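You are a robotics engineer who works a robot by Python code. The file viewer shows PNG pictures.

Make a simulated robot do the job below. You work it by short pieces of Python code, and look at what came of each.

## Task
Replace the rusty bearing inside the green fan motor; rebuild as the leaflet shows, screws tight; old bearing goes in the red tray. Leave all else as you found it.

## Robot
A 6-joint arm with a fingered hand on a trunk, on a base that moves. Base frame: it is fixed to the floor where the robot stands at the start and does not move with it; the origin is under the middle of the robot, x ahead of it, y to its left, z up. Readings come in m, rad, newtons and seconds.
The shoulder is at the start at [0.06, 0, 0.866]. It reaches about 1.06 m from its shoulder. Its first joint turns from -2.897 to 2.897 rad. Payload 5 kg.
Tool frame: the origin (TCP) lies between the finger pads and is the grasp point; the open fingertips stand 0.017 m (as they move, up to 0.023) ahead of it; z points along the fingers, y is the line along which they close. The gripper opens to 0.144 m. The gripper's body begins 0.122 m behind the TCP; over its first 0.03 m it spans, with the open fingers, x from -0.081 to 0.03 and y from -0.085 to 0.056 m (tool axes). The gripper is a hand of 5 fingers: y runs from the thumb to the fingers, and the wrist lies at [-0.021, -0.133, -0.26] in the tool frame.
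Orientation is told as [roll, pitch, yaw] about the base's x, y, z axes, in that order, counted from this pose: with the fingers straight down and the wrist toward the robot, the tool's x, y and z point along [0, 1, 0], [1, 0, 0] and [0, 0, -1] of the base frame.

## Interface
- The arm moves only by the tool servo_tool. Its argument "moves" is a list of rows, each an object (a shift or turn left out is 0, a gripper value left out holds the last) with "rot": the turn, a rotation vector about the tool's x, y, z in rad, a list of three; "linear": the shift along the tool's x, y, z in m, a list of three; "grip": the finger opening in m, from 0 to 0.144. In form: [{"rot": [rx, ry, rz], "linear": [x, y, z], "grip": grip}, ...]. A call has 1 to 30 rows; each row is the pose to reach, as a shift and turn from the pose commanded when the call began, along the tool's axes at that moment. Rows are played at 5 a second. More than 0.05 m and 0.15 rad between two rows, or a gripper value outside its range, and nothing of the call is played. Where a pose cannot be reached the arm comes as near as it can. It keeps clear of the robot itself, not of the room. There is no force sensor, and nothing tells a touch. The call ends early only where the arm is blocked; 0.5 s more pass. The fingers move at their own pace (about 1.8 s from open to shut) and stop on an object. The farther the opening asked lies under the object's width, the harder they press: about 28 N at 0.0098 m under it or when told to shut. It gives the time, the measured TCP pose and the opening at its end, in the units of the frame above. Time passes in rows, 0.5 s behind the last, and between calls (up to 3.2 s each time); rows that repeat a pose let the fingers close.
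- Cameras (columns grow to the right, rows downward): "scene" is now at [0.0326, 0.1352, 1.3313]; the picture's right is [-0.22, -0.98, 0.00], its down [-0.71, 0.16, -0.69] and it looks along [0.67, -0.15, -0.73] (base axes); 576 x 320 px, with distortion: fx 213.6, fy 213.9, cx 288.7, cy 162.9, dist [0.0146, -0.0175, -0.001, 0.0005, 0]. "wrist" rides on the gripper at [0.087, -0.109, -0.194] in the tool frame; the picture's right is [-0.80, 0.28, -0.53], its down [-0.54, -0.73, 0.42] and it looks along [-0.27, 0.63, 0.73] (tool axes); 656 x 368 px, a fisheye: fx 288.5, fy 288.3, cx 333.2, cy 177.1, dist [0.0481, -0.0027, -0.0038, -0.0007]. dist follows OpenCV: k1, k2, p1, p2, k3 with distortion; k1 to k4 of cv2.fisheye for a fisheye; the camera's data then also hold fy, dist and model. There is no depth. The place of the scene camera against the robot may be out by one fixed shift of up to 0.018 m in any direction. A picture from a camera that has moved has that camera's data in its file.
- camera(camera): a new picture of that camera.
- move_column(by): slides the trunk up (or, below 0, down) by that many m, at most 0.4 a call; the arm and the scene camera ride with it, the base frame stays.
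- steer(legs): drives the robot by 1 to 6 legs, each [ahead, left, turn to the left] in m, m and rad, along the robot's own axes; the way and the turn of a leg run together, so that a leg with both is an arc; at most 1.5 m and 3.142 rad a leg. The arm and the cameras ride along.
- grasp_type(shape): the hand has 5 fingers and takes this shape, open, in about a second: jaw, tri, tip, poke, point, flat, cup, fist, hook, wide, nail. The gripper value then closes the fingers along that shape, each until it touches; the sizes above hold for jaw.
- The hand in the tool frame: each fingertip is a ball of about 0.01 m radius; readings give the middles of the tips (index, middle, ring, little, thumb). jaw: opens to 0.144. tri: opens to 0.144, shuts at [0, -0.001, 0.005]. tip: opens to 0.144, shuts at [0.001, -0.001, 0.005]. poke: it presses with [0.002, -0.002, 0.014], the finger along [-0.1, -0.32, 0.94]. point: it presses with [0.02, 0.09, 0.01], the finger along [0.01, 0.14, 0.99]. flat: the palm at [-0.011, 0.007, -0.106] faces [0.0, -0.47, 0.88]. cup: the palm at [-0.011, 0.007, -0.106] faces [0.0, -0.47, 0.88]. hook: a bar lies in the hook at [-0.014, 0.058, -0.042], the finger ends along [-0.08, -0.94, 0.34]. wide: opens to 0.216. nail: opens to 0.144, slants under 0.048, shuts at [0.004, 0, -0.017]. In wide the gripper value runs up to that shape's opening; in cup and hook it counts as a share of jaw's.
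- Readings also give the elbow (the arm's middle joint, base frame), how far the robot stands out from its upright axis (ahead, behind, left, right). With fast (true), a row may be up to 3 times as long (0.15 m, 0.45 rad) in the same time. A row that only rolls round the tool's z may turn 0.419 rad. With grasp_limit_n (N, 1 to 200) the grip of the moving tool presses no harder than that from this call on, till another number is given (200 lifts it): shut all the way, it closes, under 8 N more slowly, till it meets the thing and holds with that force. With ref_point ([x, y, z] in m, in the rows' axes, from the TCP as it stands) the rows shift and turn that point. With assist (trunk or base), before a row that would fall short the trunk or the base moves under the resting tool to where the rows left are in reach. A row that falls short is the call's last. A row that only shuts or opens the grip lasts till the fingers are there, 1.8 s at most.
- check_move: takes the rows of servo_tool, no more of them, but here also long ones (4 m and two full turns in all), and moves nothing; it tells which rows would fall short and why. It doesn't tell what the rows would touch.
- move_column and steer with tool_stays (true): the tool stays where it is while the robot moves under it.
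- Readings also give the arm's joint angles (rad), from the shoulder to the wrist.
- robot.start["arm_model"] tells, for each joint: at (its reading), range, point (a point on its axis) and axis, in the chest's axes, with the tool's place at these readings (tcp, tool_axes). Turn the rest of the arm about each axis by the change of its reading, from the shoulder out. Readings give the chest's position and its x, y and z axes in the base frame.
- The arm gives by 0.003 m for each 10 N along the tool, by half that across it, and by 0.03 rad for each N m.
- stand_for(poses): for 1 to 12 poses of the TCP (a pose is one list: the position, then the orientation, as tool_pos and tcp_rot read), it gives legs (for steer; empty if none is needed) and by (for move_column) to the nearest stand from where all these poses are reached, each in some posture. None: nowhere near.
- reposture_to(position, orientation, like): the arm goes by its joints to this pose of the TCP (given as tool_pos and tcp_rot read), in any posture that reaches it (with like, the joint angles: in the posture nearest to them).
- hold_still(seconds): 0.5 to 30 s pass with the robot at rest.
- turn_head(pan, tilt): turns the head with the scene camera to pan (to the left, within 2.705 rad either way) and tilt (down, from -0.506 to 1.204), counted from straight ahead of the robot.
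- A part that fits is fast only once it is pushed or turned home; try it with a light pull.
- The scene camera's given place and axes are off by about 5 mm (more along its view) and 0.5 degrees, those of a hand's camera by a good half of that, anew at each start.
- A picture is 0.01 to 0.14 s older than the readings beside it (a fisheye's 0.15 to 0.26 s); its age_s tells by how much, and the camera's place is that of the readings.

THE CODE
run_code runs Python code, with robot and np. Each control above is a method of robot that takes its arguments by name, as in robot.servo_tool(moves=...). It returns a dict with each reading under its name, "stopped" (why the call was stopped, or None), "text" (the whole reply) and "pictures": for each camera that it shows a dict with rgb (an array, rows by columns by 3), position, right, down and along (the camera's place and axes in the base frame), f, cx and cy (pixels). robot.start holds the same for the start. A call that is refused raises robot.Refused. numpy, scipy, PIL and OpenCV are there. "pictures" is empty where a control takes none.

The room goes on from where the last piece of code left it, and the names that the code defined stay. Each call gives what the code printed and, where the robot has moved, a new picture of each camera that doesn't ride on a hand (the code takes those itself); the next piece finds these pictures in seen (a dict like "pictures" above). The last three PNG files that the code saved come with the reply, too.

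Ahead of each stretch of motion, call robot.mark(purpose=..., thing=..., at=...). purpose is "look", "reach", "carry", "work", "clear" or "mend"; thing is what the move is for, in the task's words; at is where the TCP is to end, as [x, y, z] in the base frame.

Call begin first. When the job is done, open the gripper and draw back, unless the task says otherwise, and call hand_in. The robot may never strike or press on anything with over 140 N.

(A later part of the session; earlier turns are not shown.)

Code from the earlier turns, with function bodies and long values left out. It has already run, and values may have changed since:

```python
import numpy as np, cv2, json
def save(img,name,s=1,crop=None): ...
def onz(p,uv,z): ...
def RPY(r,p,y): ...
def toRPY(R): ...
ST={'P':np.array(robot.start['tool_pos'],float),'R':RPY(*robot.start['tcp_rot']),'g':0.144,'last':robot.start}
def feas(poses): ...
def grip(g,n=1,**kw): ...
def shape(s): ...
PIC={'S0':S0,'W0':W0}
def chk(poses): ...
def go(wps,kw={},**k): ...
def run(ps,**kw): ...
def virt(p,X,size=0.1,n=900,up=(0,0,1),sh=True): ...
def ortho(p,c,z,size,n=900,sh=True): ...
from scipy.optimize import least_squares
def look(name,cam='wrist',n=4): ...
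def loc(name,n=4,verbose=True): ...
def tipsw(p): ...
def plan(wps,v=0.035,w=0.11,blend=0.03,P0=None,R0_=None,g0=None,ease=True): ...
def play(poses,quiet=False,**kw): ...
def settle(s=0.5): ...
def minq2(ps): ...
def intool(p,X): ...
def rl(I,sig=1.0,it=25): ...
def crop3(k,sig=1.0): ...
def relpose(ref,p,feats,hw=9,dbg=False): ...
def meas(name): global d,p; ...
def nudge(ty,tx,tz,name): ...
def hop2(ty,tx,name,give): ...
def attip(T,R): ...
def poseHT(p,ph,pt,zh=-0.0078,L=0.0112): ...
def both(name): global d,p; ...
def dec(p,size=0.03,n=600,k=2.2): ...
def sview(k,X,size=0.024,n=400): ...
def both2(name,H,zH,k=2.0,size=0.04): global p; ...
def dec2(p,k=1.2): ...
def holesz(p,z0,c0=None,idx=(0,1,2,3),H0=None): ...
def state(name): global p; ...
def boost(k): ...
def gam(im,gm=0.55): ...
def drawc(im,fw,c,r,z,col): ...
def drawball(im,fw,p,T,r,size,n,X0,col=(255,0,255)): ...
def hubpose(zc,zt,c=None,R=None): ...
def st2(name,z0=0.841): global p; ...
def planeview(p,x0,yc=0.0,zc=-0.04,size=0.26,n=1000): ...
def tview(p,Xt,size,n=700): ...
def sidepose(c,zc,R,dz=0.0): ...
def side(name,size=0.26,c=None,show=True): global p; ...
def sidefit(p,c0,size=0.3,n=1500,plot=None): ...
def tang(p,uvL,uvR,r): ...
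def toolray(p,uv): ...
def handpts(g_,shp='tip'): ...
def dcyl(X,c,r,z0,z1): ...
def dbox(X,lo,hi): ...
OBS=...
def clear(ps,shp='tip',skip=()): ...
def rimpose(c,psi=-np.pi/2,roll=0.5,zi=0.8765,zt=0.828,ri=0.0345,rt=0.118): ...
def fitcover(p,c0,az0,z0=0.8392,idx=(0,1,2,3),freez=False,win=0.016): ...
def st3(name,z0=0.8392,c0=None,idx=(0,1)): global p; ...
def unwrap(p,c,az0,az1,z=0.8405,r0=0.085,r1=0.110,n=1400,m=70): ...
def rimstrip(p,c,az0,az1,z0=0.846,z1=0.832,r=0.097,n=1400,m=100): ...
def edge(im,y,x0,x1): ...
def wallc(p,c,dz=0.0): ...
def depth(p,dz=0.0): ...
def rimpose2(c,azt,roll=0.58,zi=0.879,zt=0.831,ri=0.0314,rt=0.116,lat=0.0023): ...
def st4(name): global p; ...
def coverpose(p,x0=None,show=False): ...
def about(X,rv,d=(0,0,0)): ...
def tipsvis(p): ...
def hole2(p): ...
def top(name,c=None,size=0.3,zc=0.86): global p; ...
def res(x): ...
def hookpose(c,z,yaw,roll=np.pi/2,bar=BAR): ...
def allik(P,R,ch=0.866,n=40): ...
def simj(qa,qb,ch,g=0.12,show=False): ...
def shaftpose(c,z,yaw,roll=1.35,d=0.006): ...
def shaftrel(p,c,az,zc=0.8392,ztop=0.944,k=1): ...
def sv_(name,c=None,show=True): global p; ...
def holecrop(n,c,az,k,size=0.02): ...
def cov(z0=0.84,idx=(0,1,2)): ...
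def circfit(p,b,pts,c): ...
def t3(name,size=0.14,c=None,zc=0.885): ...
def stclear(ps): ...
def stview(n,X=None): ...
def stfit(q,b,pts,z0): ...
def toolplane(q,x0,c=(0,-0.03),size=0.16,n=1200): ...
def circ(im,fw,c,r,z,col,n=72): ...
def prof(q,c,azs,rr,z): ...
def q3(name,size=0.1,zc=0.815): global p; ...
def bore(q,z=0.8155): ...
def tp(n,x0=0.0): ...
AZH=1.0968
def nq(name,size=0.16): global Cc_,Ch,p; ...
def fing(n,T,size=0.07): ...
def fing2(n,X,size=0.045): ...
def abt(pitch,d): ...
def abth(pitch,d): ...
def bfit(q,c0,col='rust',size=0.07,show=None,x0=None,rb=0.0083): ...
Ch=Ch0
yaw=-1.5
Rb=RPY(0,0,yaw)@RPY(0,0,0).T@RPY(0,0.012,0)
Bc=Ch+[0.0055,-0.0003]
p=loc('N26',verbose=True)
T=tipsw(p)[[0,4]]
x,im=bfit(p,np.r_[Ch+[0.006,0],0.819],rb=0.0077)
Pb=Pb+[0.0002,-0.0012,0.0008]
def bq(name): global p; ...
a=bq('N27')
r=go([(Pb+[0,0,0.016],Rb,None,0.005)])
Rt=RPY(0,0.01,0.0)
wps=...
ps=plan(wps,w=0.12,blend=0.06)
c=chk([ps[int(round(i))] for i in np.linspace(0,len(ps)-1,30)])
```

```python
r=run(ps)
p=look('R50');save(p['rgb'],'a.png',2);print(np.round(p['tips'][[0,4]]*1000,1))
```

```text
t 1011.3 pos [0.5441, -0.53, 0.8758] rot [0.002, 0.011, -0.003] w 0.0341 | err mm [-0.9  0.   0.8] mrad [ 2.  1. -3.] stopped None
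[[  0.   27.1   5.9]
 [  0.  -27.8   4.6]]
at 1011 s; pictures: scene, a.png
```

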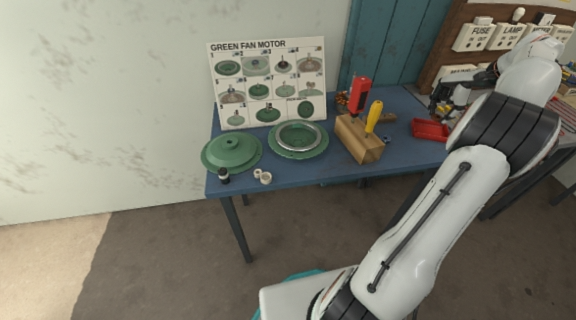

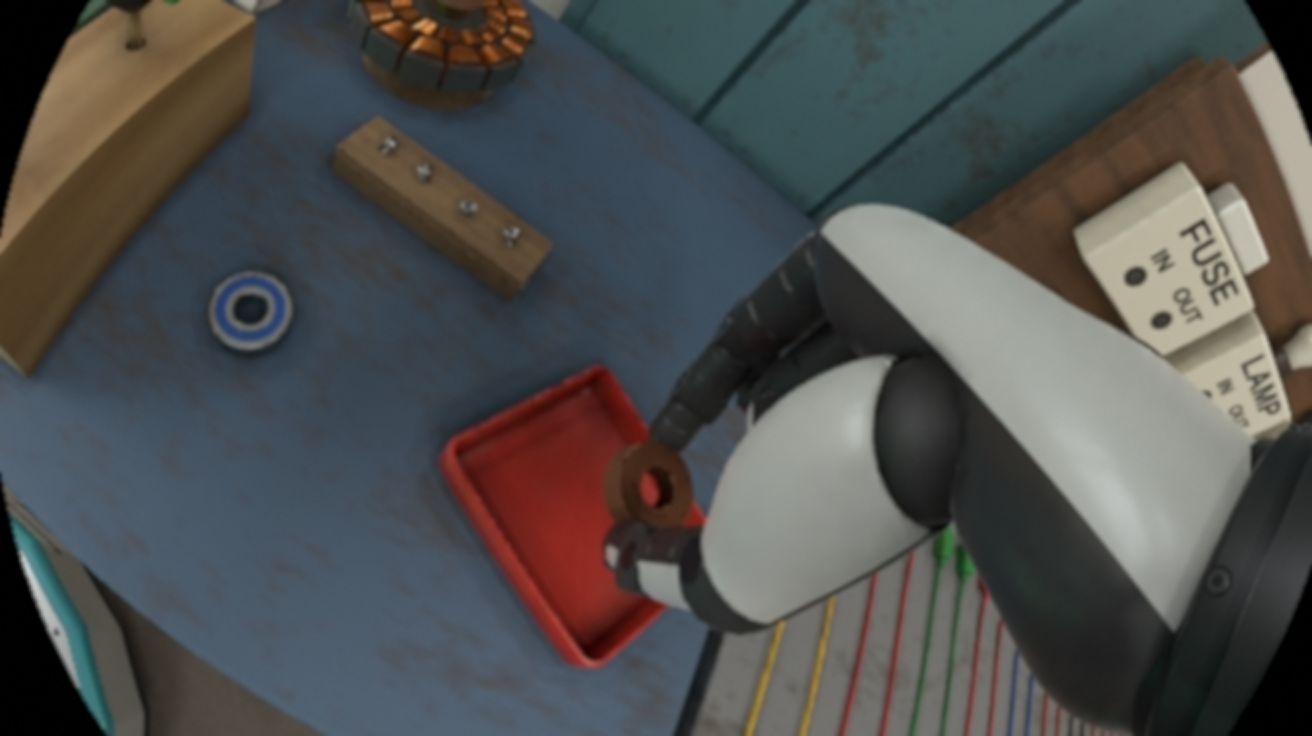

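```python
p=loc('R50',verbose=True)
for nm,z in (('rim',0.825),('rim',0.820)):
    C=np.array([onz(p,np.array(u)/2,z)[0] for u in ((448,452),(602,371),(585,660))]);print(z,np.round(C,3).tolist(),np.round((C[1]+C[2])/2,3))
im,b=ortho(p,(0.545,-0.53),0.822,0.24,800);save(gam(im,0.8),'a.png')
im,b=ortho(p,(0.533,-0.339),0.812,0.07,700);im=np.ascontiguousarray(gam(im,0.7));cv2.circle(im,(350,350),200,(255,255,0),1);cv2.circle(im,(350,350),85,(255,255,0),1);save(im,'b.png')
```

```text
R50 2 pose [ 0.5443 -0.5305  0.875 ] [ 0.0007  0.0111 -0.0026] vs cmd [-0.7 -0.5 -0. ] [ 0.7  1.1 -2.6]
0.825 [[0.53, -0.454, 0.825], [0.611, -0.501, 0.825], [0.475, -0.548, 0.825]] [ 0.543 -0.525  0.825]
0.82 [[0.532, -0.454, 0.82], [0.615, -0.502, 0.82], [0.476, -0.55, 0.82]] [ 0.545 -0.526  0.82 ]
at 1011 s; pictures: a.png, b.png
```

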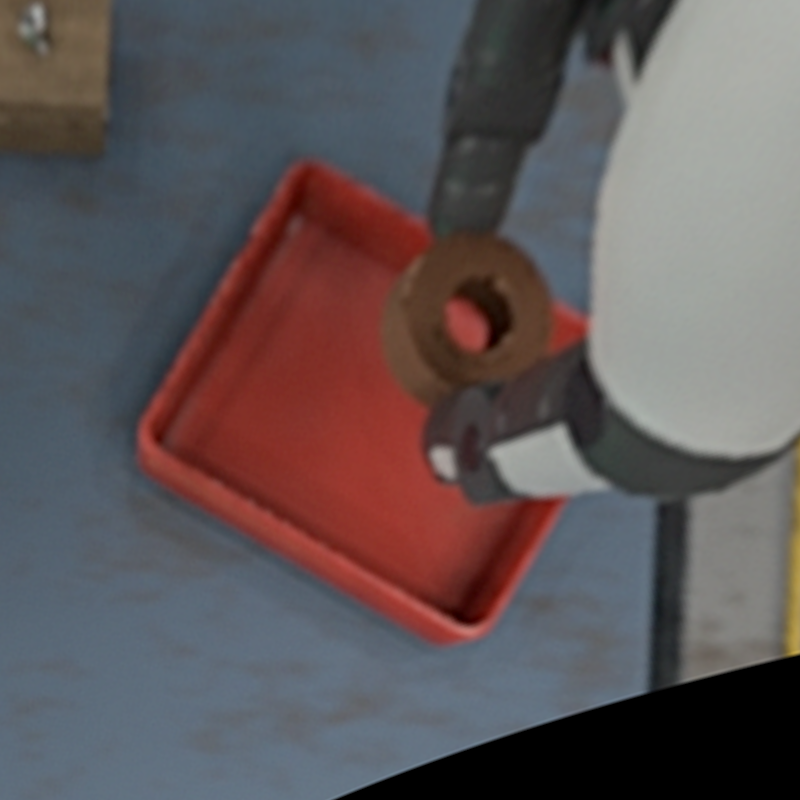

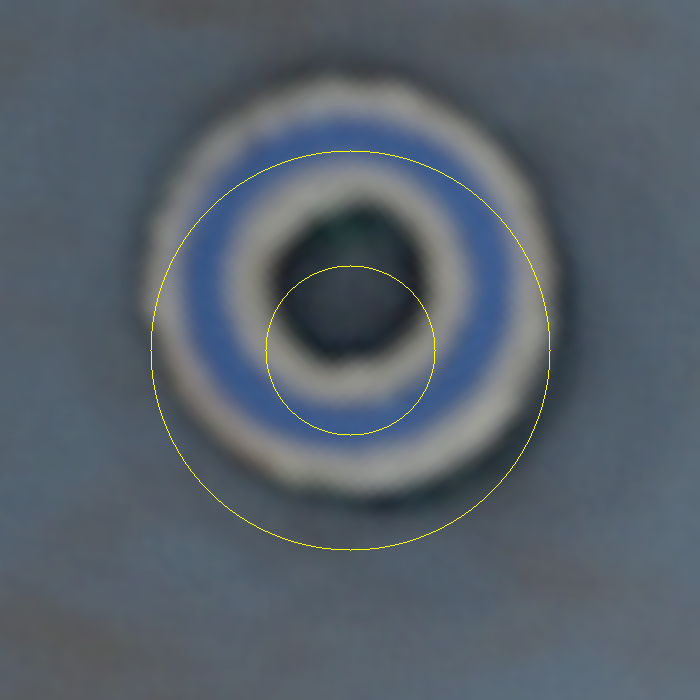

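```python
Rt=RPY(0,0.01,0.35);Pt=np.array([0.545,-0.526,0.8222])
robot.mark(purpose='carry',thing='rusty bearing',at=Pt.tolist())
r=go([(Pt+[0,0,0.018],Rt,None,0.015),(Pt,Rt,None,0.007)],w=0.12,blend=0.005)
robot.mark(purpose='clear',thing='rusty bearing',at=[0.545,-0.51,0.88])
r=play([(Pt,Rt,0.044),(Pt+[0,0,0.001],Rt,0.046),(Pt+[0,0,0.008],Rt,0.046),(Pt+[0,0,0.025],Rt,0.046),(Pt+[0,0.003,0.045],Rt,0.046),(Pt+[0,0.015,0.058],Rt,0.046),(Pt+[0,0.02,0.06],Rt,0.046)])
p=look('R51');save(p['rgb'],'a.png',2)
```

```text
t 1013.2 pos [0.5444, -0.5253, 0.8212] rot [0.002, 0.01, 0.348] w 0.0342 | err mm [-0.6  0.7 -1. ] mrad [ 2.  1. -2.] stopped None
t 1015.9 pos [0.5447, -0.5074, 0.881] rot [0.0, 0.01, 0.348] w 0.0451 | err mm [-0.3 -1.4 -1.2] mrad [-0.  0. -2.] stopped None
at 1016 s; pictures: scene, a.png
```

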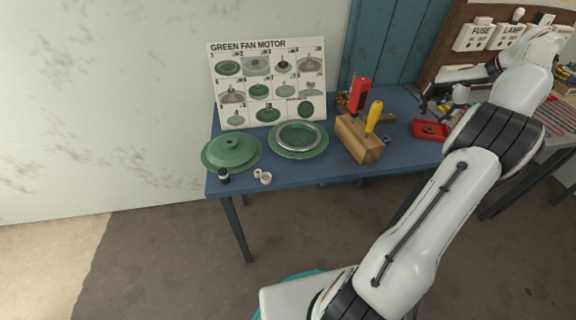

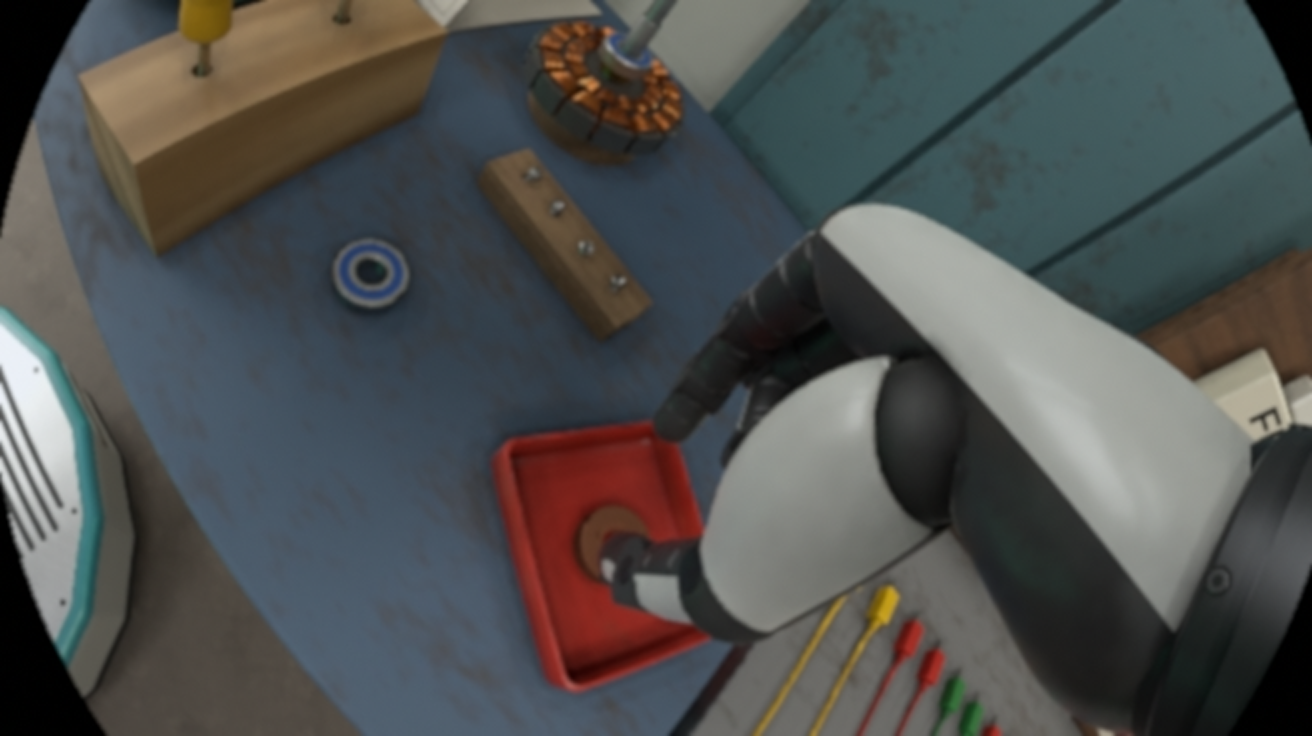

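```python
p=loc('R51')
print([np.round(onz(p,np.array(u)/2,0.8)[0],3) for u in ((160,250),(422,112))],np.round(onz(p,np.array((370,271))/2,0.812)[0],4))
print(OBS if len(str(OBS))<1500 else list(OBS.keys()))
Bn=np.array([0.5398,-0.3388]);Rg=RPY(0,0.012,0.35)
Pg=np.r_[Bn,0.8160]-Rg@np.array([0,0.0008,0])
ps=plan([(Pg+[0,-0.02,0.06],Rg,0.05,0.04),(Pg+[0,0,0.02],Rg,0.046,0.02),(Pg,Rg,0.046,0.01)],g0=0.144)
print(clear(ps,'tri'),feas(ps),minq2(ps))
```

```text
R51 2 pose [ 0.5447 -0.5074  0.8811] [-0.0006  0.0107  0.3481] vs cmd [-0.3 -1.4 -1.1] [-0.8  0.4 -1.9]
[array([ 0.453, -0.265,  0.8  ]), array([ 0.643, -0.245,  0.8  ])] [ 0.5388 -0.3402  0.812 ]
{'shaft': <function <lambda> at 0x7f72a9112660>, 'dome': <function <lambda> at 0x7f72a9112480>, 'flange': <function <lambda> at 0x7f72a9110360>, 'table': <function <lambda> at 0x7f72a9111f80>, 'cap': <function <lambda> at 0x7f72a91105e0>, 'clip': <function <lambda> at 0x7f72a91122a0>, 'block': <function <lambda> at 0x7f72a9112160>, 'red': <function <lambda> at 0x7f72a91128e0>, 'yel': <function <lambda> at 0x7f72a9111760>, 'leaf': <function <lambda> at 0x7f72a9112a20>}
table 1 mm@9 [12, 34, 5]; block 38 mm@9 [15, 45, -60]; leaf 35 mm@0 [-21, -133, -260]
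None (np.float64(5.685577369174923e-06), np.float64(0.07058271727102373), np.float64(0.19702497612893466), array([ 0.8357,  0.313 ,  0.    ,  1.6282,  0.3453,  1.2324, -1.8329])) 0.3046749056401993
at 1016 s; pictures: none, as the robot has not moved
```

```python
Bn=np.array([0.5393,-0.3395]);Pg=np.r_[Bn,0.8160]-Rg@np.array([0,0.0008,0])
robot.mark(purpose='reach',thing='new bearing',at=Pg.tolist())
r=shape('tri');ST['last']=r;ST['g']=0.144
r=go([(Pg+[0,-0.02,0.055],Rg,0.06,0.03),(Pg+[0,0,0.018],Rg,0.046,0.015)],blend=0.025,kw=dict(grasp_limit_n=10));settle()
def bluec(q,c,z,size=0.07,n=700,show=True):
    """centre of the blue seal ring on the plane z"""
    im,b=ortho(q,c,z,size,n,sh=False);f=cv2.GaussianBlur(im.astype(np.float32),(0,0),4)+1;s=(f[...,2]-f[...,0])/f.sum(-1)
    c0=np.array([n/2-.5,n/2-.5])
    for it in range(3):
        pts=[]
        for a in np.radians(np.arange(0,360,6)):
            rr=np.arange(0.009,0.020,0.0001)/size*n;v=cv2.remap(s,(c0[0]+rr*np.cos(a)).astype(np.float32)[None],(c0[1]+rr*np.sin(a)).astype(np.float32)[None],cv2.INTER_LINEAR)[0]
            k=v.argmax()
            if v[k]>0.13 and 8<k<len(v)-8 and v[:k].min()<0.6*v[k] and v[k:].min()<0.6*v[k]:
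                lo=k
                while v[lo]>0.65*v[k]: lo-=1
                hi=k
                while v[hi]>0.65*v[k]: hi+=1
                pts.append(c0+(rr[lo]+rr[hi])/2*np.array([np.cos(a),np.sin(a)]))
        pts=np.array(pts);s_=least_squares(lambda x:np.linalg.norm(pts-x[:2],axis=1)-x[2],np.r_[c0,0.0142/size*n],loss='soft_l1',f_scale=2);c0=s_.x[:2]
    im=np.ascontiguousarray(gam(im,0.7))
    for u in pts: cv2.circle(im,(int(u[0]),int(u[1])),2,(255,0,0),-1)
    return b(*c0),s_.x[2]/n*size,len(pts),im
p=loc('B1');c,rad,n_,im=bluec(p,Bn,0.812);print(c,rad,n_)
for nm in ('R50','R51'): print(bluec(PIC[nm],Bn,0.812)[:3])
T=tipsw(p)[[0,1,4]];s_=least_squares(lambda x:np.linalg.norm(T[:,:2]-x[:2],axis=1)-x[2],[*Bn,0.03]);print(s_.x,(s_.x[:2]-c[:2])*1000,T[:,2]);save(im,'a.png')
```

```text
t 1016.8 pos [0.5447, -0.5071, 0.8811] rot [0.0, 0.01, 0.351] w 0.1343 | err mm [-0.3 -1.1 -1.1] mrad [-0.  0.  1.] stopped None
[[0.012, 0.0787, 0.005], [-0.0135, 0.0787, 0.0049], [-0.0363, -0.0106, -0.0772], [-0.0515, -0.0123, -0.0881], [0.0003, -0.0811, 0.0031]]
t 1019.7 pos [0.5378, -0.3392, 0.8334] rot [0.0, 0.01, 0.351] w 0.0452 | err mm [-0.7  0.6 -0.6] mrad [ 1. -2.  1.] stopped None
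B1 0 pose [ 0.5377 -0.3401  0.8327] [-0.0001  0.0111  0.3487] vs cmd [-0.8 -0.3 -1.4] [ 0.2 -0.9 -1.3]
[ 0.538  -0.3398  0.812 ] 0.014380200961766764 60
(array([ 0.5397, -0.3387,  0.812 ]), np.float64(0.014389997501155657), 60)
(array([ 0.5393, -0.3398,  0.812 ]), np.float64(0.014346040413272473), 60)
[ 0.5379 -0.3401  0.0352] [-0.1257 -0.2966] [0.8266 0.8257 0.8289]
at 1020 s; pictures: scene, a.png
```

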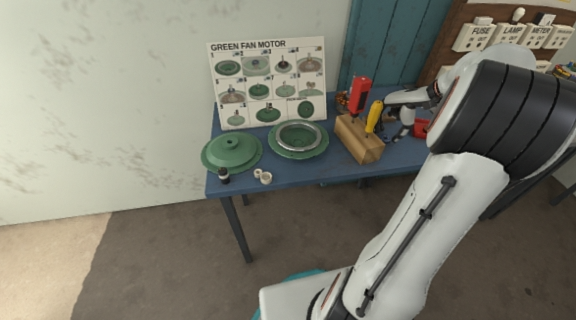

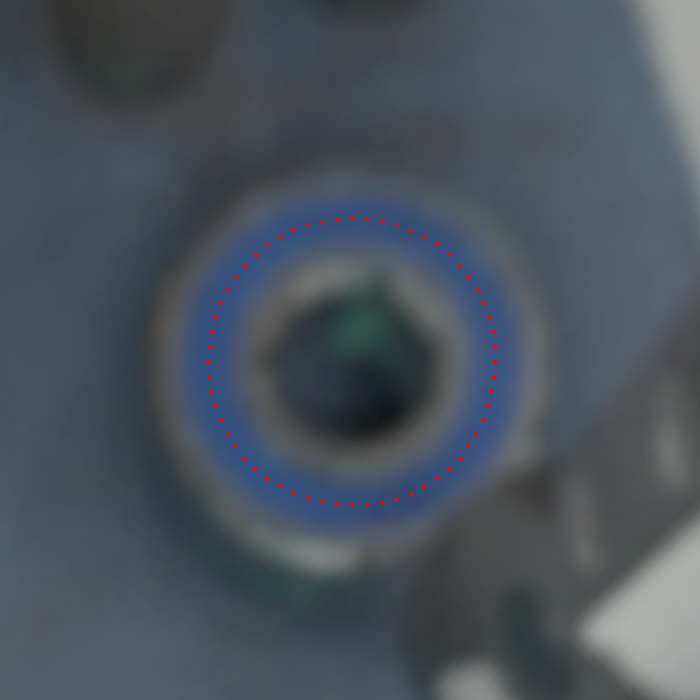

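```python
Rg=RPY(0,-0.01,0.35);Pg=np.r_[ST['P'][:2]+[0.0002,0.0002],0.8168]
r=go([(Pg,Rg,None,0.007)])
r=play([(Pg,Rg,0.0)]*4,grasp_limit_n=9);settle()
p=loc('B2');T=tipsw(p)[[0,1,4]];c,rad,n_,im=bluec(p,Bn,0.812);print(c,rad,n_,np.round((T-c)*1000,1).tolist(),ST['last']['gripper_width'],'in tool',np.round(intool(p,c)*1000,1))
robot.mark(purpose='carry',thing='new bearing',at=[Ch[0],Ch[1],0.825])
r=go([(Pg+[0,0,0.03],Rg,None,0.012)]);settle()
p=loc('B3');c2,rad,n_,im2=bluec(p,Bn,0.842);print(c2,rad,n_,ST['last']['gripper_width'],'in tool',np.round(intool(p,c2)*1000,1));save(np.hstack([im,im2]),'a.png')
```

```text
t 1021.4 pos [0.538, -0.3402, 0.8174] rot [0.001, -0.005, 0.348] w 0.0455 | err mm [-0.7 -0.6  0.6] mrad [-1.  5. -2.] stopped None
t 1023.1 pos [0.5375, -0.3406, 0.8175] rot [0.001, -0.003, 0.348] w 0.0313 | err mm [-1.2 -1.   0.7] mrad [-1.  7. -2.] stopped None
B2 0 pose [ 0.5374 -0.3409  0.8174] [ 0.0003 -0.0031  0.3485] vs cmd [-1.3 -1.3  0.6] [-2.   6.6 -1.5]
[ 0.5367 -0.3403  0.812 ] 0.014411822728428237 60 [[18.3, 18.3, -1.0], [26.1, -3.4, -0.8], [-27.3, -10.7, 1.3]] 0.0313 in tool [ 0.8 -0.5  5.4]
t 1024.8 pos [0.5392, -0.3405, 0.8462] rot [-0.001, -0.006, 0.348] w 0.0312 | err mm [ 0.5 -0.9 -0.6] mrad [-2.  3. -2.] stopped None
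B3 0 pose [ 0.5392 -0.341   0.8465] [-0.0005 -0.0063  0.349 ] vs cmd [ 0.5 -1.4 -0.3] [-1.7  3.3 -1. ]
[ 0.5378 -0.34    0.842 ] 0.014377730346834759 60 0.0312 in tool [ 1.4 -1.   4.5]
at 1025 s; pictures: scene, a.png
```

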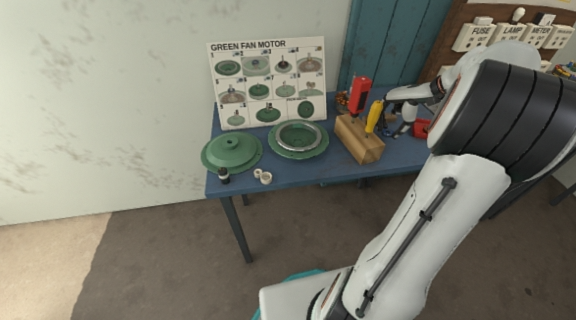

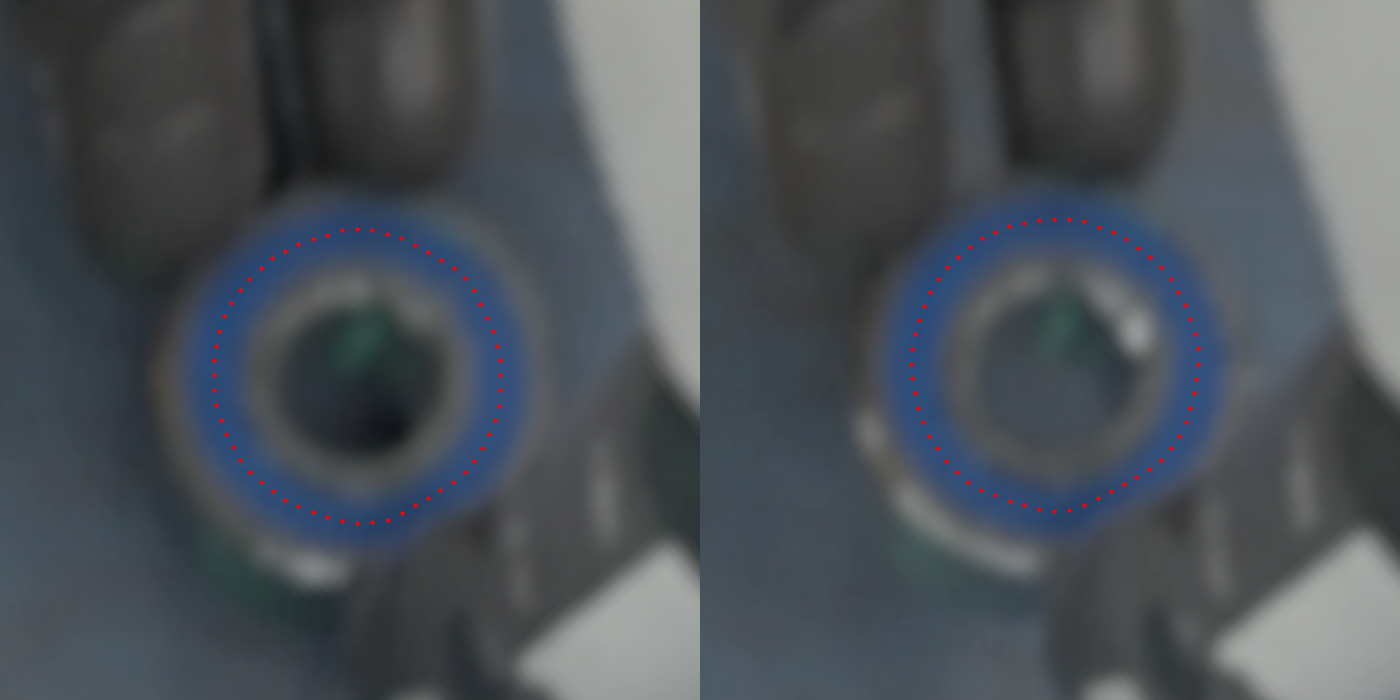

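```python
def blue3(q,tz=0.0054,T0=(0.001,-0.0005)):
    P0,R0=q['pose'];X=P0+R0@np.array([*T0,tz]);n=700;size=0.07
    im,b=ortho(q,X[:2],X[2],size,n,sh=False);f=cv2.GaussianBlur(im.astype(np.float32),(0,0),4)+1;s=(f[...,2]-f[...,0])/f.sum(-1);c0=np.array([349.5,349.5]);pts=[]
    for a in np.radians(np.arange(0,360,4)):
        rr=np.arange(0.008,0.0215,0.0001)/size*n;v=cv2.remap(s,(c0[0]+rr*np.cos(a)).astype(np.float32)[None],(c0[1]+rr*np.sin(a)).astype(np.float32)[None],cv2.INTER_LINEAR)[0];k=v.argmax()
        if v[k]>0.13 and 8<k<len(v)-8 and v[:k].min()<0.6*v[k] and v[k:].min()<0.6*v[k]:
            lo=k;hi=k
            while v[lo]>0.65*v[k]: lo-=1
            while v[hi]>0.65*v[k]: hi+=1
            pts.append(b(*(c0+(rr[lo]+rr[hi])/2*np.array([np.cos(a),np.sin(a)]))))
    D=np.array(pts)-q['position'];D/=np.linalg.norm(D,axis=1)[:,None]
    def res(x):
        a=np.array([x[3],x[4],1]);a/=np.linalg.norm(a);t=((x[:3]-q['position'])@a)/(D@a)
        return np.r_[(np.linalg.norm(q['position']+D*t[:,None]-x[:3],axis=1)-0.01439)*1000,(x[2]-X[2])*1000*0.3]
    s_=least_squares(res,np.r_[X,0,0],x_scale=[1e-3]*3+[.03]*2,loss='soft_l1',f_scale=0.2);x=s_.x
    print('centre',np.round(x[:3],4),'tool',np.round(intool(q,x[:3])*1000,1),'tilt deg',np.round(np.degrees(x[3:]),1),len(pts),s_.fun.std().round(2));return x
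blue3(PIC['B2']);blue3(PIC['B3']);p=loc('B4',verbose=False);blue3(p)
wps=[((0.545,-0.345,1.04),RPY(0,-0.01,0.25),None,0.04),((0.57,-0.29,1.095),RPY(0,-0.01,0.18),None,0.04),((0.585,-0.09,1.095),RPY(0,-0.01,0.05),None,0.045),((Ch[0],Ch[1],0.99),RPY(0,-0.01,0),None,0.04),((Ch[0],Ch[1],0.848),RPY(0,-0.01,0),None,0.03)]
ps=plan(wps,blend=0.05);print(feas(ps),minq2(ps),len(ps));clear(ps,'tri',skip=('shaft','dome','flange'))
```

```text
centre [ 0.5366 -0.3403  0.8121] tool [ 0.9 -0.6  5.4] tilt deg [-0.5 -0.7] 90 0.12
centre [ 0.5386 -0.3403  0.8408] tool [ 0.9 -0.3  5.7] tilt deg [-1.   0.3] 90 0.14
centre [ 0.5387 -0.3403  0.8407] tool [ 0.9 -0.3  5.8] tilt deg [-1.   0.2] 90 0.13
(np.float64(9.956932452544891e-06), np.float64(0.0666719601550033), np.float64(0.14167861522263103), array([ 0.108 , -0.1157,  0.    ,  2.0628, -0.0352,  0.6322, -0.3566])) -0.16055822823327828 22
table 33 mm@21 [0, -10, 4]; leaf 35 mm@0 [-21, -133, -260]
at 1025 s; pictures: none, as the robot has not moved
```

```python
r=run(ps);settle()
p=loc('B5');x,res=fitcover(p,Ch,AZH,0.8352,[0,1],False,0.008);print(x,res);xb=blue3(p)
a,b,fw=virt(p,np.r_[Ch,0.825],0.14,900);a=np.ascontiguousarray(gam(a,0.6));circ(a,fw,x[:2],0.0205,0.808,(255,0,0));circ(a,fw,x[:2],0.0263,0.808,(255,0,0));save(a,'a.png')
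```

```text
t 1030.8 pos [0.5858, -0.0228, 0.8478] rot [0.003, -0.009, 0.003] w 0.0 | err mm [-1.8 -1.  -0.2] mrad [3. 1. 3.] stopped None
B5 26 pose [ 0.5874 -0.0228  0.8472] [ 0.0023 -0.0088  0.004 ] vs cmd [-0.1 -1.  -0.8] [2.3 1.2 4.1]
[ 0.5878 -0.0218  1.0988  0.8352] [-0.1  0.2  0.  -0.1  0. ]
centre [ 0.59   -0.0176  0.8419] tool [5.2 2.6 5.4] tilt deg [15.6  5.7] 12 0.4
at 1031 s; pictures: scene, a.png
```

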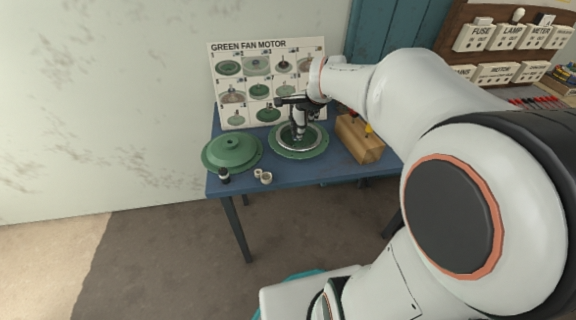

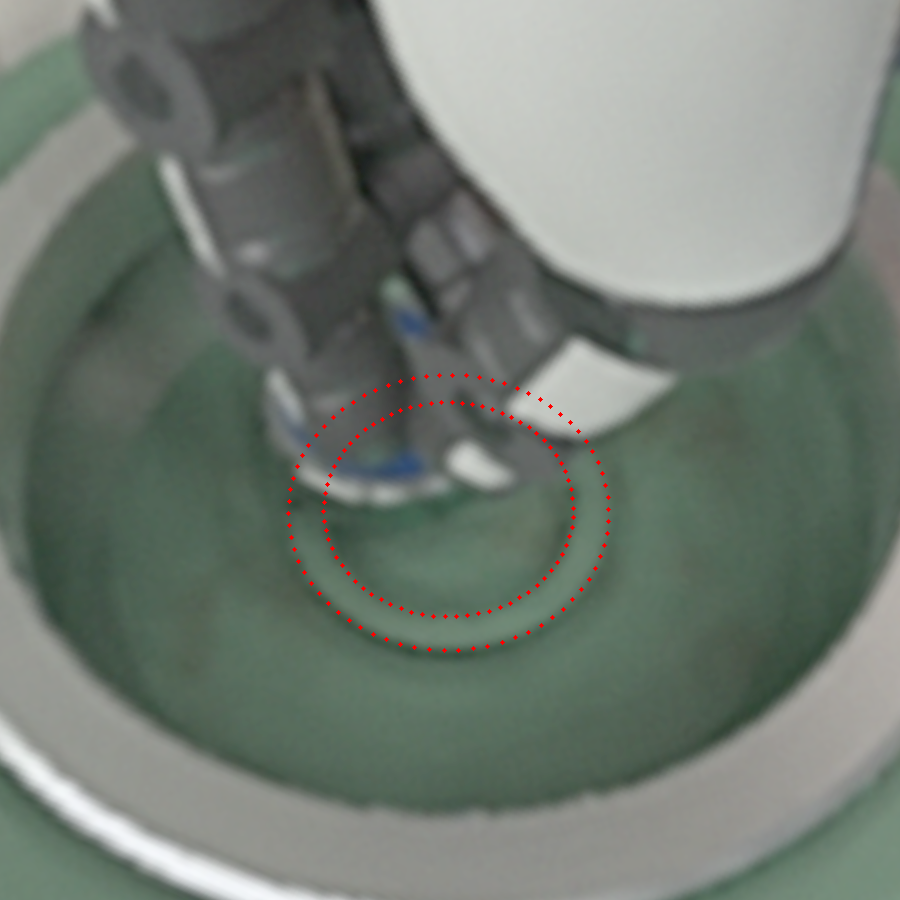

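```python
Ch=np.array([0.5878,-0.0218]);Cc_=Ch.copy()
robot.mark(purpose='mend',thing='new bearing',at=ST['P'].tolist())
r=grip(0.056,1);settle()
p=loc('B6',n=6);x,res=fitcover(p,Ch,AZH,0.8352,[0,1],False,0.008);print(x,res)
a,b,fw=virt(p,np.r_[Ch+[0.015,0],0.815],0.12,900);a=np.ascontiguousarray(gam(a,0.6));circ(a,fw,x[:2],0.0205,0.808,(255,0,0));circ(a,fw,x[:2],0.0263,0.808,(255,0,0));save(a,'a.png')
s=look('B6s','scene',8);im2,b2,fw2=virt(s,(Ch[0],Ch[1],0.82),0.2,800);save(gam(im2,0.7),'c.png')
```

```text
t 1032.5 pos [0.5858, -0.0228, 0.8478] rot [0.001, -0.009, 0.003] w 0.0552 | err mm [-1.8 -1.  -0.2] mrad [1. 1. 3.] stopped None
B6 26 pose [ 0.5874 -0.0228  0.8472] [ 0.0023 -0.0087  0.0041] vs cmd [-0.2 -1.  -0.8] [2.3 1.3 4.1]
[ 0.5879 -0.0218  1.0988  0.8352] [-0.1  0.3  0.  -0.2  0. ]
at 1033 s; pictures: scene, a.png, c.png
```

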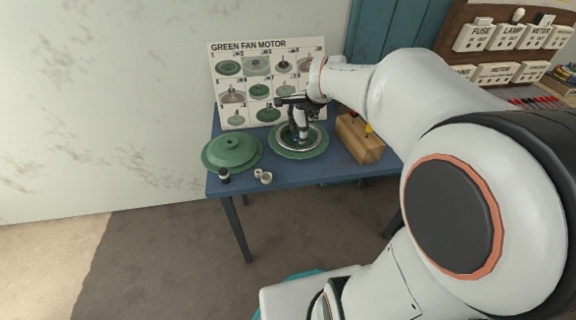

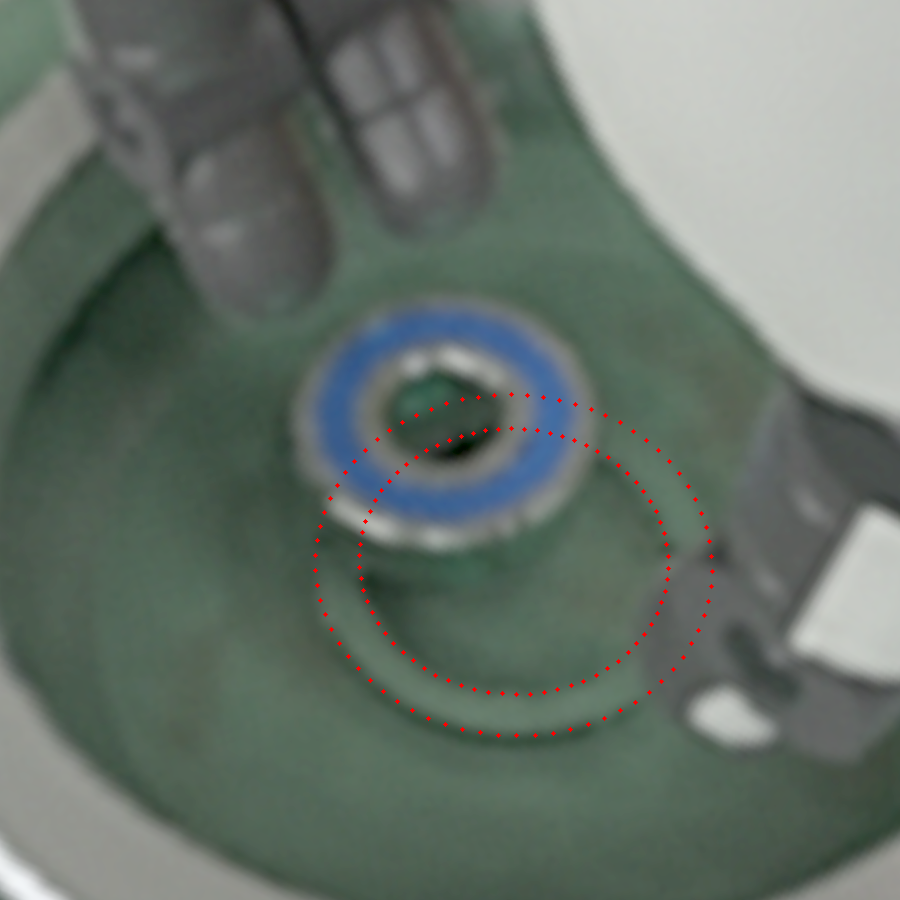

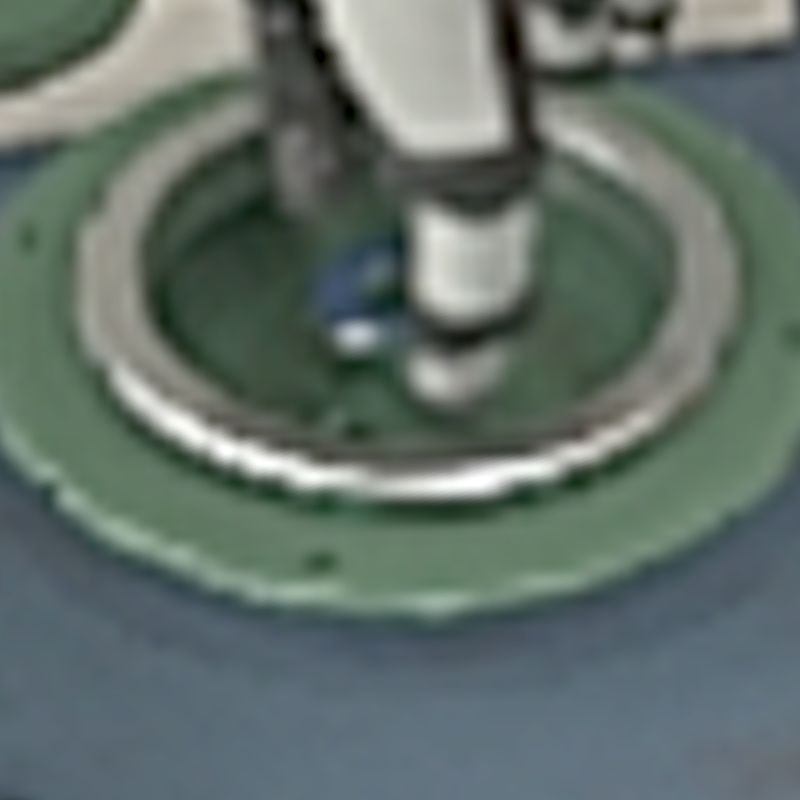

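```python
c,rad,n_,im=bluec(p,Ch+[0.018,0],0.820);print(c,rad,n_,(c[:2]-Ch)*1000);Bc=c.copy()
Rp=RPY(0,0,0)
robot.mark(purpose='mend',thing='new bearing',at=[Bc[0],Bc[1],0.832])
r=go([((Bc[0]+0.001,Bc[1]-0.002,0.885),Rp,None,0.025)])
r=shape('poke');ST['last']=r;print(r['gripper_width']);settle()
p=loc('B7');print(np.round(p['tips']*1000,1));save(p['rgb'],'a.png',2)
c,rad,n_,im=bluec(p,Bc,0.820);print(c,rad,n_)
```

```text
[ 0.6055 -0.0227  0.82  ] 0.014378021563122732 60 [17.6544 -0.8782]
t 1034.1 pos [0.6064, -0.0251, 0.8854] rot [0.003, 0.0, -0.007] w 0.0552 | err mm [-0.1 -0.4  0.4] mrad [ 3. -0. -7.] stopped None
t 1035.7 pos [0.6063, -0.0253, 0.8857] rot [0.002, -0.002, -0.007] w 0.0004 | err mm [-0.2 -0.6  0.7] mrad [ 2. -2. -7.] stopped None
[[0.0034, 0.0033, 0.0059], [-0.0135, -0.0043, -0.0644], [-0.0352, -0.0116, -0.0718], [-0.0527, -0.0126, -0.0827], [0.0141, -0.0016, -0.0535]]
0.0004
B7 20 pose [ 0.607  -0.0247  0.8849] [ 0.0027 -0.0005 -0.0044] vs cmd [ 0.5 -0.  -0.1] [ 2.7 -0.5 -4.4]
[[  3.5   1.4   3.5]
 [-12.9  -4.6 -67.5]
 [-34.6 -10.2 -78.4]
 [-51.6 -12.1 -88.6]
 [  9.5  -5.1 -57.2]]
[ 0.6053 -0.0227  0.82  ] 0.014349254310779491 60
at 1036 s; pictures: scene, a.png
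```

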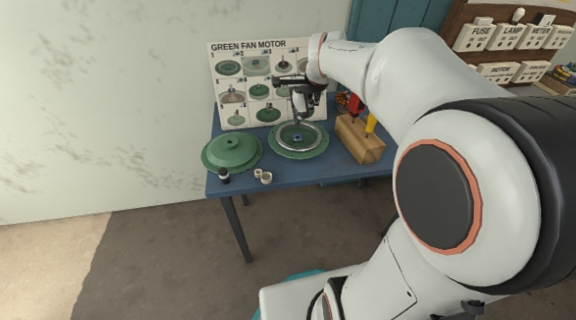

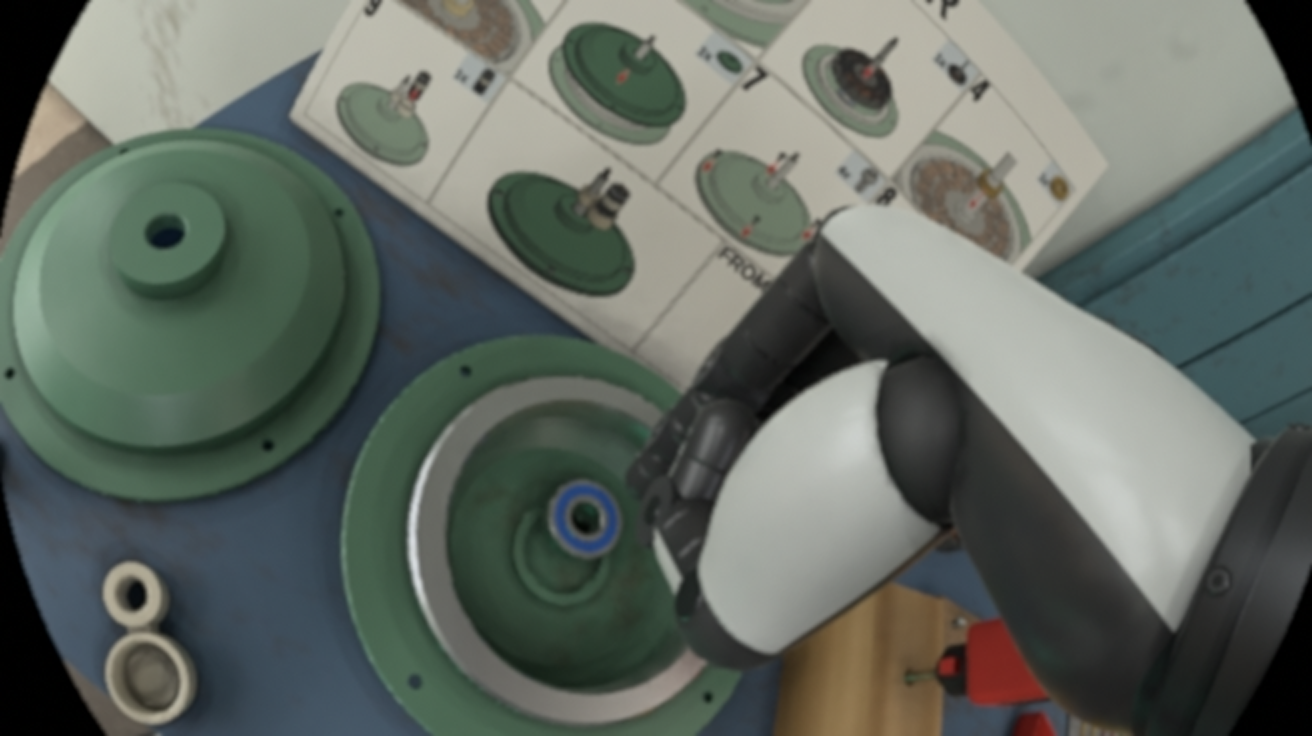

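```python
Pk_=np.array([Bc[0]-0.0003,Bc[1]-0.0028,0.8262])
r=go([(Pk_+[0,0,0.012],Rp,None,0.02),(Pk_,Rp,None,0.005)],blend=0.003);settle()
def pk(name,z=0.820,c=None):
    global p,Ch
    p=loc(name,n=4,verbose=False);x,res=fitcover(p,Ch,AZH,0.8352,[0,1],False,0.008);Ch=x[:2].copy();T=tipsw(p)[0]
    print(name,'give',np.round((p['pose'][0]-ST['P'])*1000,1),'housing',np.round(x[:3],4),'tip rel',np.round((T-np.r_[Ch,0.8155])*1000,1),np.round(p['tips'][0]*1000,1))
    a,b,fw=virt(p,np.r_[Ch+[0.006,0],0.815],0.09,800);a=np.ascontiguousarray(gam(a,0.6));circ(a,fw,Ch,0.02,0.8155,(255,255,0),48);circ(a,fw,Ch,0.0263,0.808,(255,0,0),48);return a
save(pk('B8'),'a.png')
```

```text
t 1038.1 pos [0.6045, -0.0258, 0.8277] rot [0.002, -0.007, -0.003] w 0.0004 | err mm [-0.7 -0.3  1.5] mrad [ 2. -7. -3.] stopped None
B8 give [ 0.  -0.4  0.6] housing [ 0.5879 -0.0218  1.0991] tip rel [16.5 -0.8  7.7] [ 3.3 -0.7  3.6]
at 1039 s; pictures: scene, a.png
```

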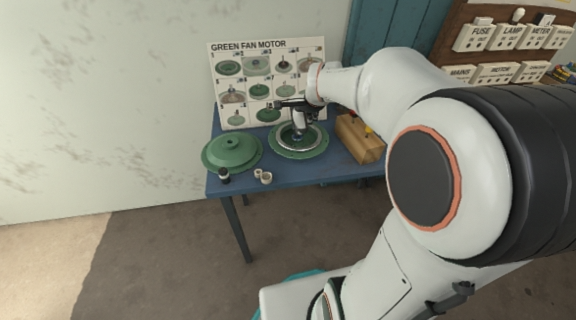

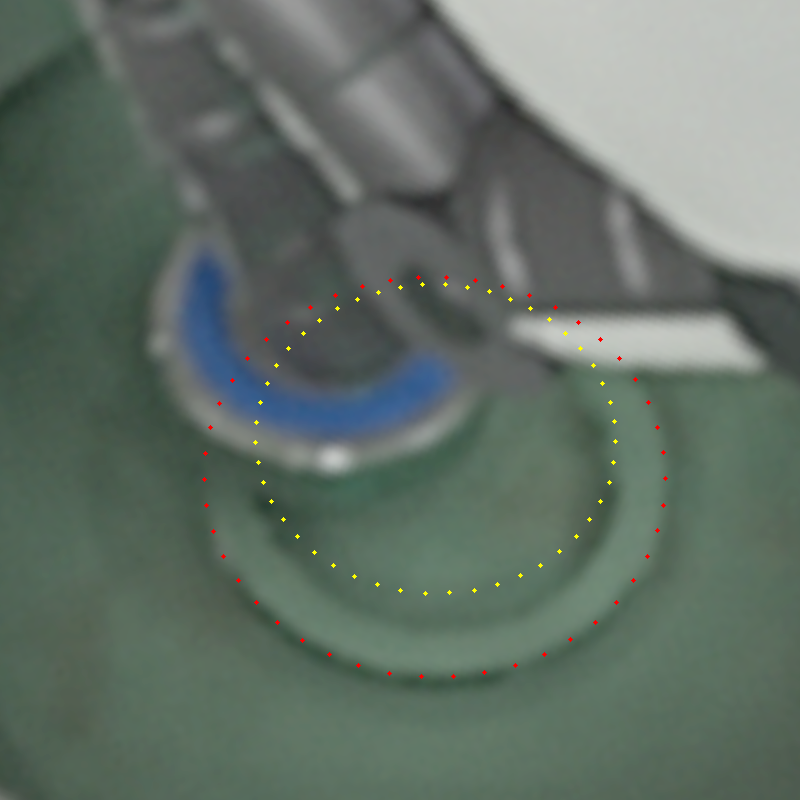

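```python
P_=ST['P'].copy();dx=Ch-Bc[:2]
robot.mark(purpose='work',thing='new bearing',at=[*(P_[:2]+dx),0.822])
r=play([(np.r_[P_[:2]+dx*u,P_[2]+dz],Rp,None) for u,dz in ((0.12,0),(0.3,0),(0.5,0),(0.68,-0.0008),(0.84,-0.002),(0.96,-0.0035),(1.03,-0.0048),(1.03,-0.005))]);settle()
save(pk('B9'),'a.png')
```

```text
t 1040.8 pos [0.5871, -0.0253, 0.826] rot [0.002, -0.007, -0.005] w 0.0004 | err mm [-0.  -0.8  4.8] mrad [ 2. -7. -5.] stopped None
B9 give [ 0.5 -1.   3.5] housing [ 0.5878 -0.0218  1.0969] tip rel [-0.4 -1.   6.4] [ 2.7 -0.3  2.9]
at 1041 s; pictures: scene, a.png
```

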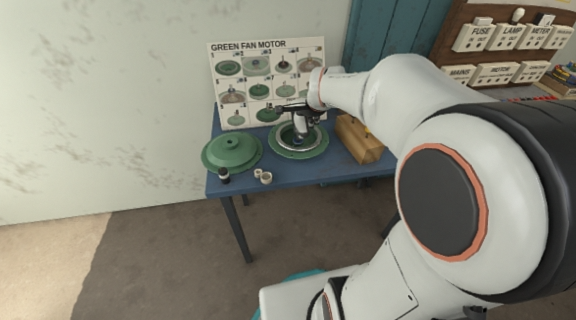

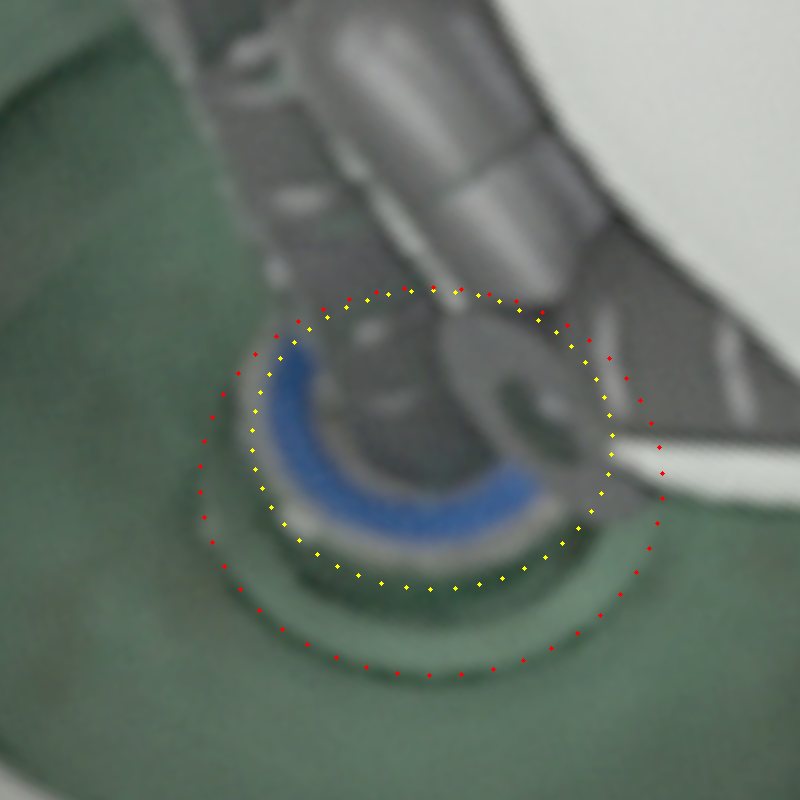

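```python
for nm,z in (('B8',0.820),('B9',0.8187),('B9',0.8175)):
    c,rad,n_,im=bluec(PIC[nm],Ch+([0.0175,0] if nm=='B8' else [0.001,0]),z);print(nm,z,np.round((c[:2]-Ch)*1000,1),rad,n_)
q=PIC['B9'];X=np.r_[Ch+[0.001,0],0.8187];T=intool(q,X);blue3(q,T[2],T[:2]);save(im,'a.png')
```

```text
B8 0.82 [18.3 -0.1] 0.014163878584174689 30
B9 0.8187 [1.8 0.2] 0.014541494745155432 30
B9 0.8175 [ 2.4 -0.5] 0.014780220697592309 29
centre [ 0.5905 -0.0222  0.8186] tool [3.3 2.9 6.1] tilt deg [-10.5   7.2] 45 0.09
at 1041 s; pictures: a.png
```

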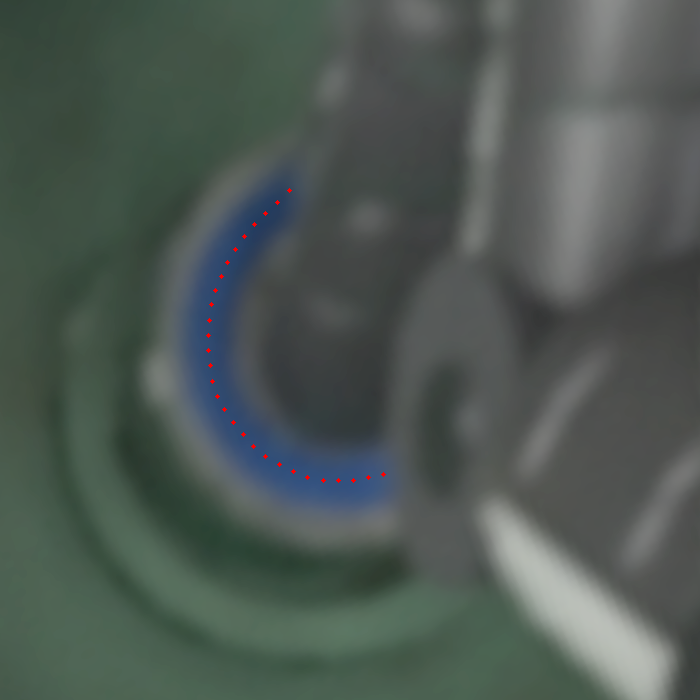

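```python
P_=ST['P'].copy()
r=play([(P_+d,Rp,None) for d in ([-0.0015,0.0005,0.0015],[-0.003,0.001,0.0012],[-0.0045,0.0014,0.0003],[-0.0048,0.0014,-0.0008])]);settle()
save(pk('B10'),'a.png')
q=p;X=np.r_[Ch,0.8155+max(0,tipsw(p)[0][2]-0.8187)];T=intool(q,X);blue3(q,T[2],T[:2]);print(Ch)
```

```text
t 1042.6 pos [0.5834, -0.023, 0.8209] rot [0.003, -0.004, -0.005] w 0.0004 | err mm [1.1 0.1 0.5] mrad [ 3. -4. -5.] stopped None
Traceback (most recent call last):
  File "code486", line 3, in <module>
    save(pk('B10'),'a.png')
         ~~^^^^^^^
  File "code483", line 5, in pk
    p=loc(name,n=4,verbose=False);x,res=fitcover(p,Ch,AZH,0.8352,[0,1],False,0.008);Ch=x[:2].copy();T=tipsw(p)[0]
                                        ~~~~~~~~^^^^^^^^^^^^^^^^^^^^^^^^^^^^^^^^^^^
  File "code317", line 6, in fitcover
    s_=least_squares(lambda d:np.r_[(proj(p,H(d[:2],d[2],d[3]))-uv).ravel(),0 if freez else (d[3]-z0)*1e4],np.r_[c0,az0,z0],x_scale=[1e-3,1e-3,1e-2,1e-3])
ValueError: Residuals are not finite in the initial point.
at 1043 s; pictures: scene
```

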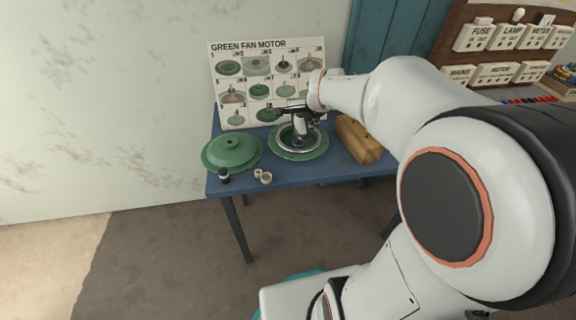

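```python
p=PIC['B10'];print(np.round((p['pose'][0]-ST['P'])*1000,1),np.round((tipsw(p)[0]-np.r_[Ch,0.8155])*1000,1))
for w in (0.006,0.012,0.016):
    try: print(fitcover(p,Ch,AZH,0.8352,[0,1],False,w))
    except Exception as e: print(w,e)
a,b,fw=virt(p,np.r_[Ch,0.815],0.09,800);a=np.ascontiguousarray(gam(a,0.6));circ(a,fw,Ch,0.02,0.8155,(255,255,0),48);circ(a,fw,Ch,0.0263,0.808,(255,0,0),48);save(a,'a.png');save(p['rgb'],'b.png',2)
```

```text
[ 2.2 -0.8  1.1] [-11.1   2.5   6.1]
0.006 Residuals are not finite in the initial point.
0.012 Residuals are not finite in the initial point.
0.016 Residuals are not finite in the initial point.
at 1043 s; pictures: a.png, b.png
```

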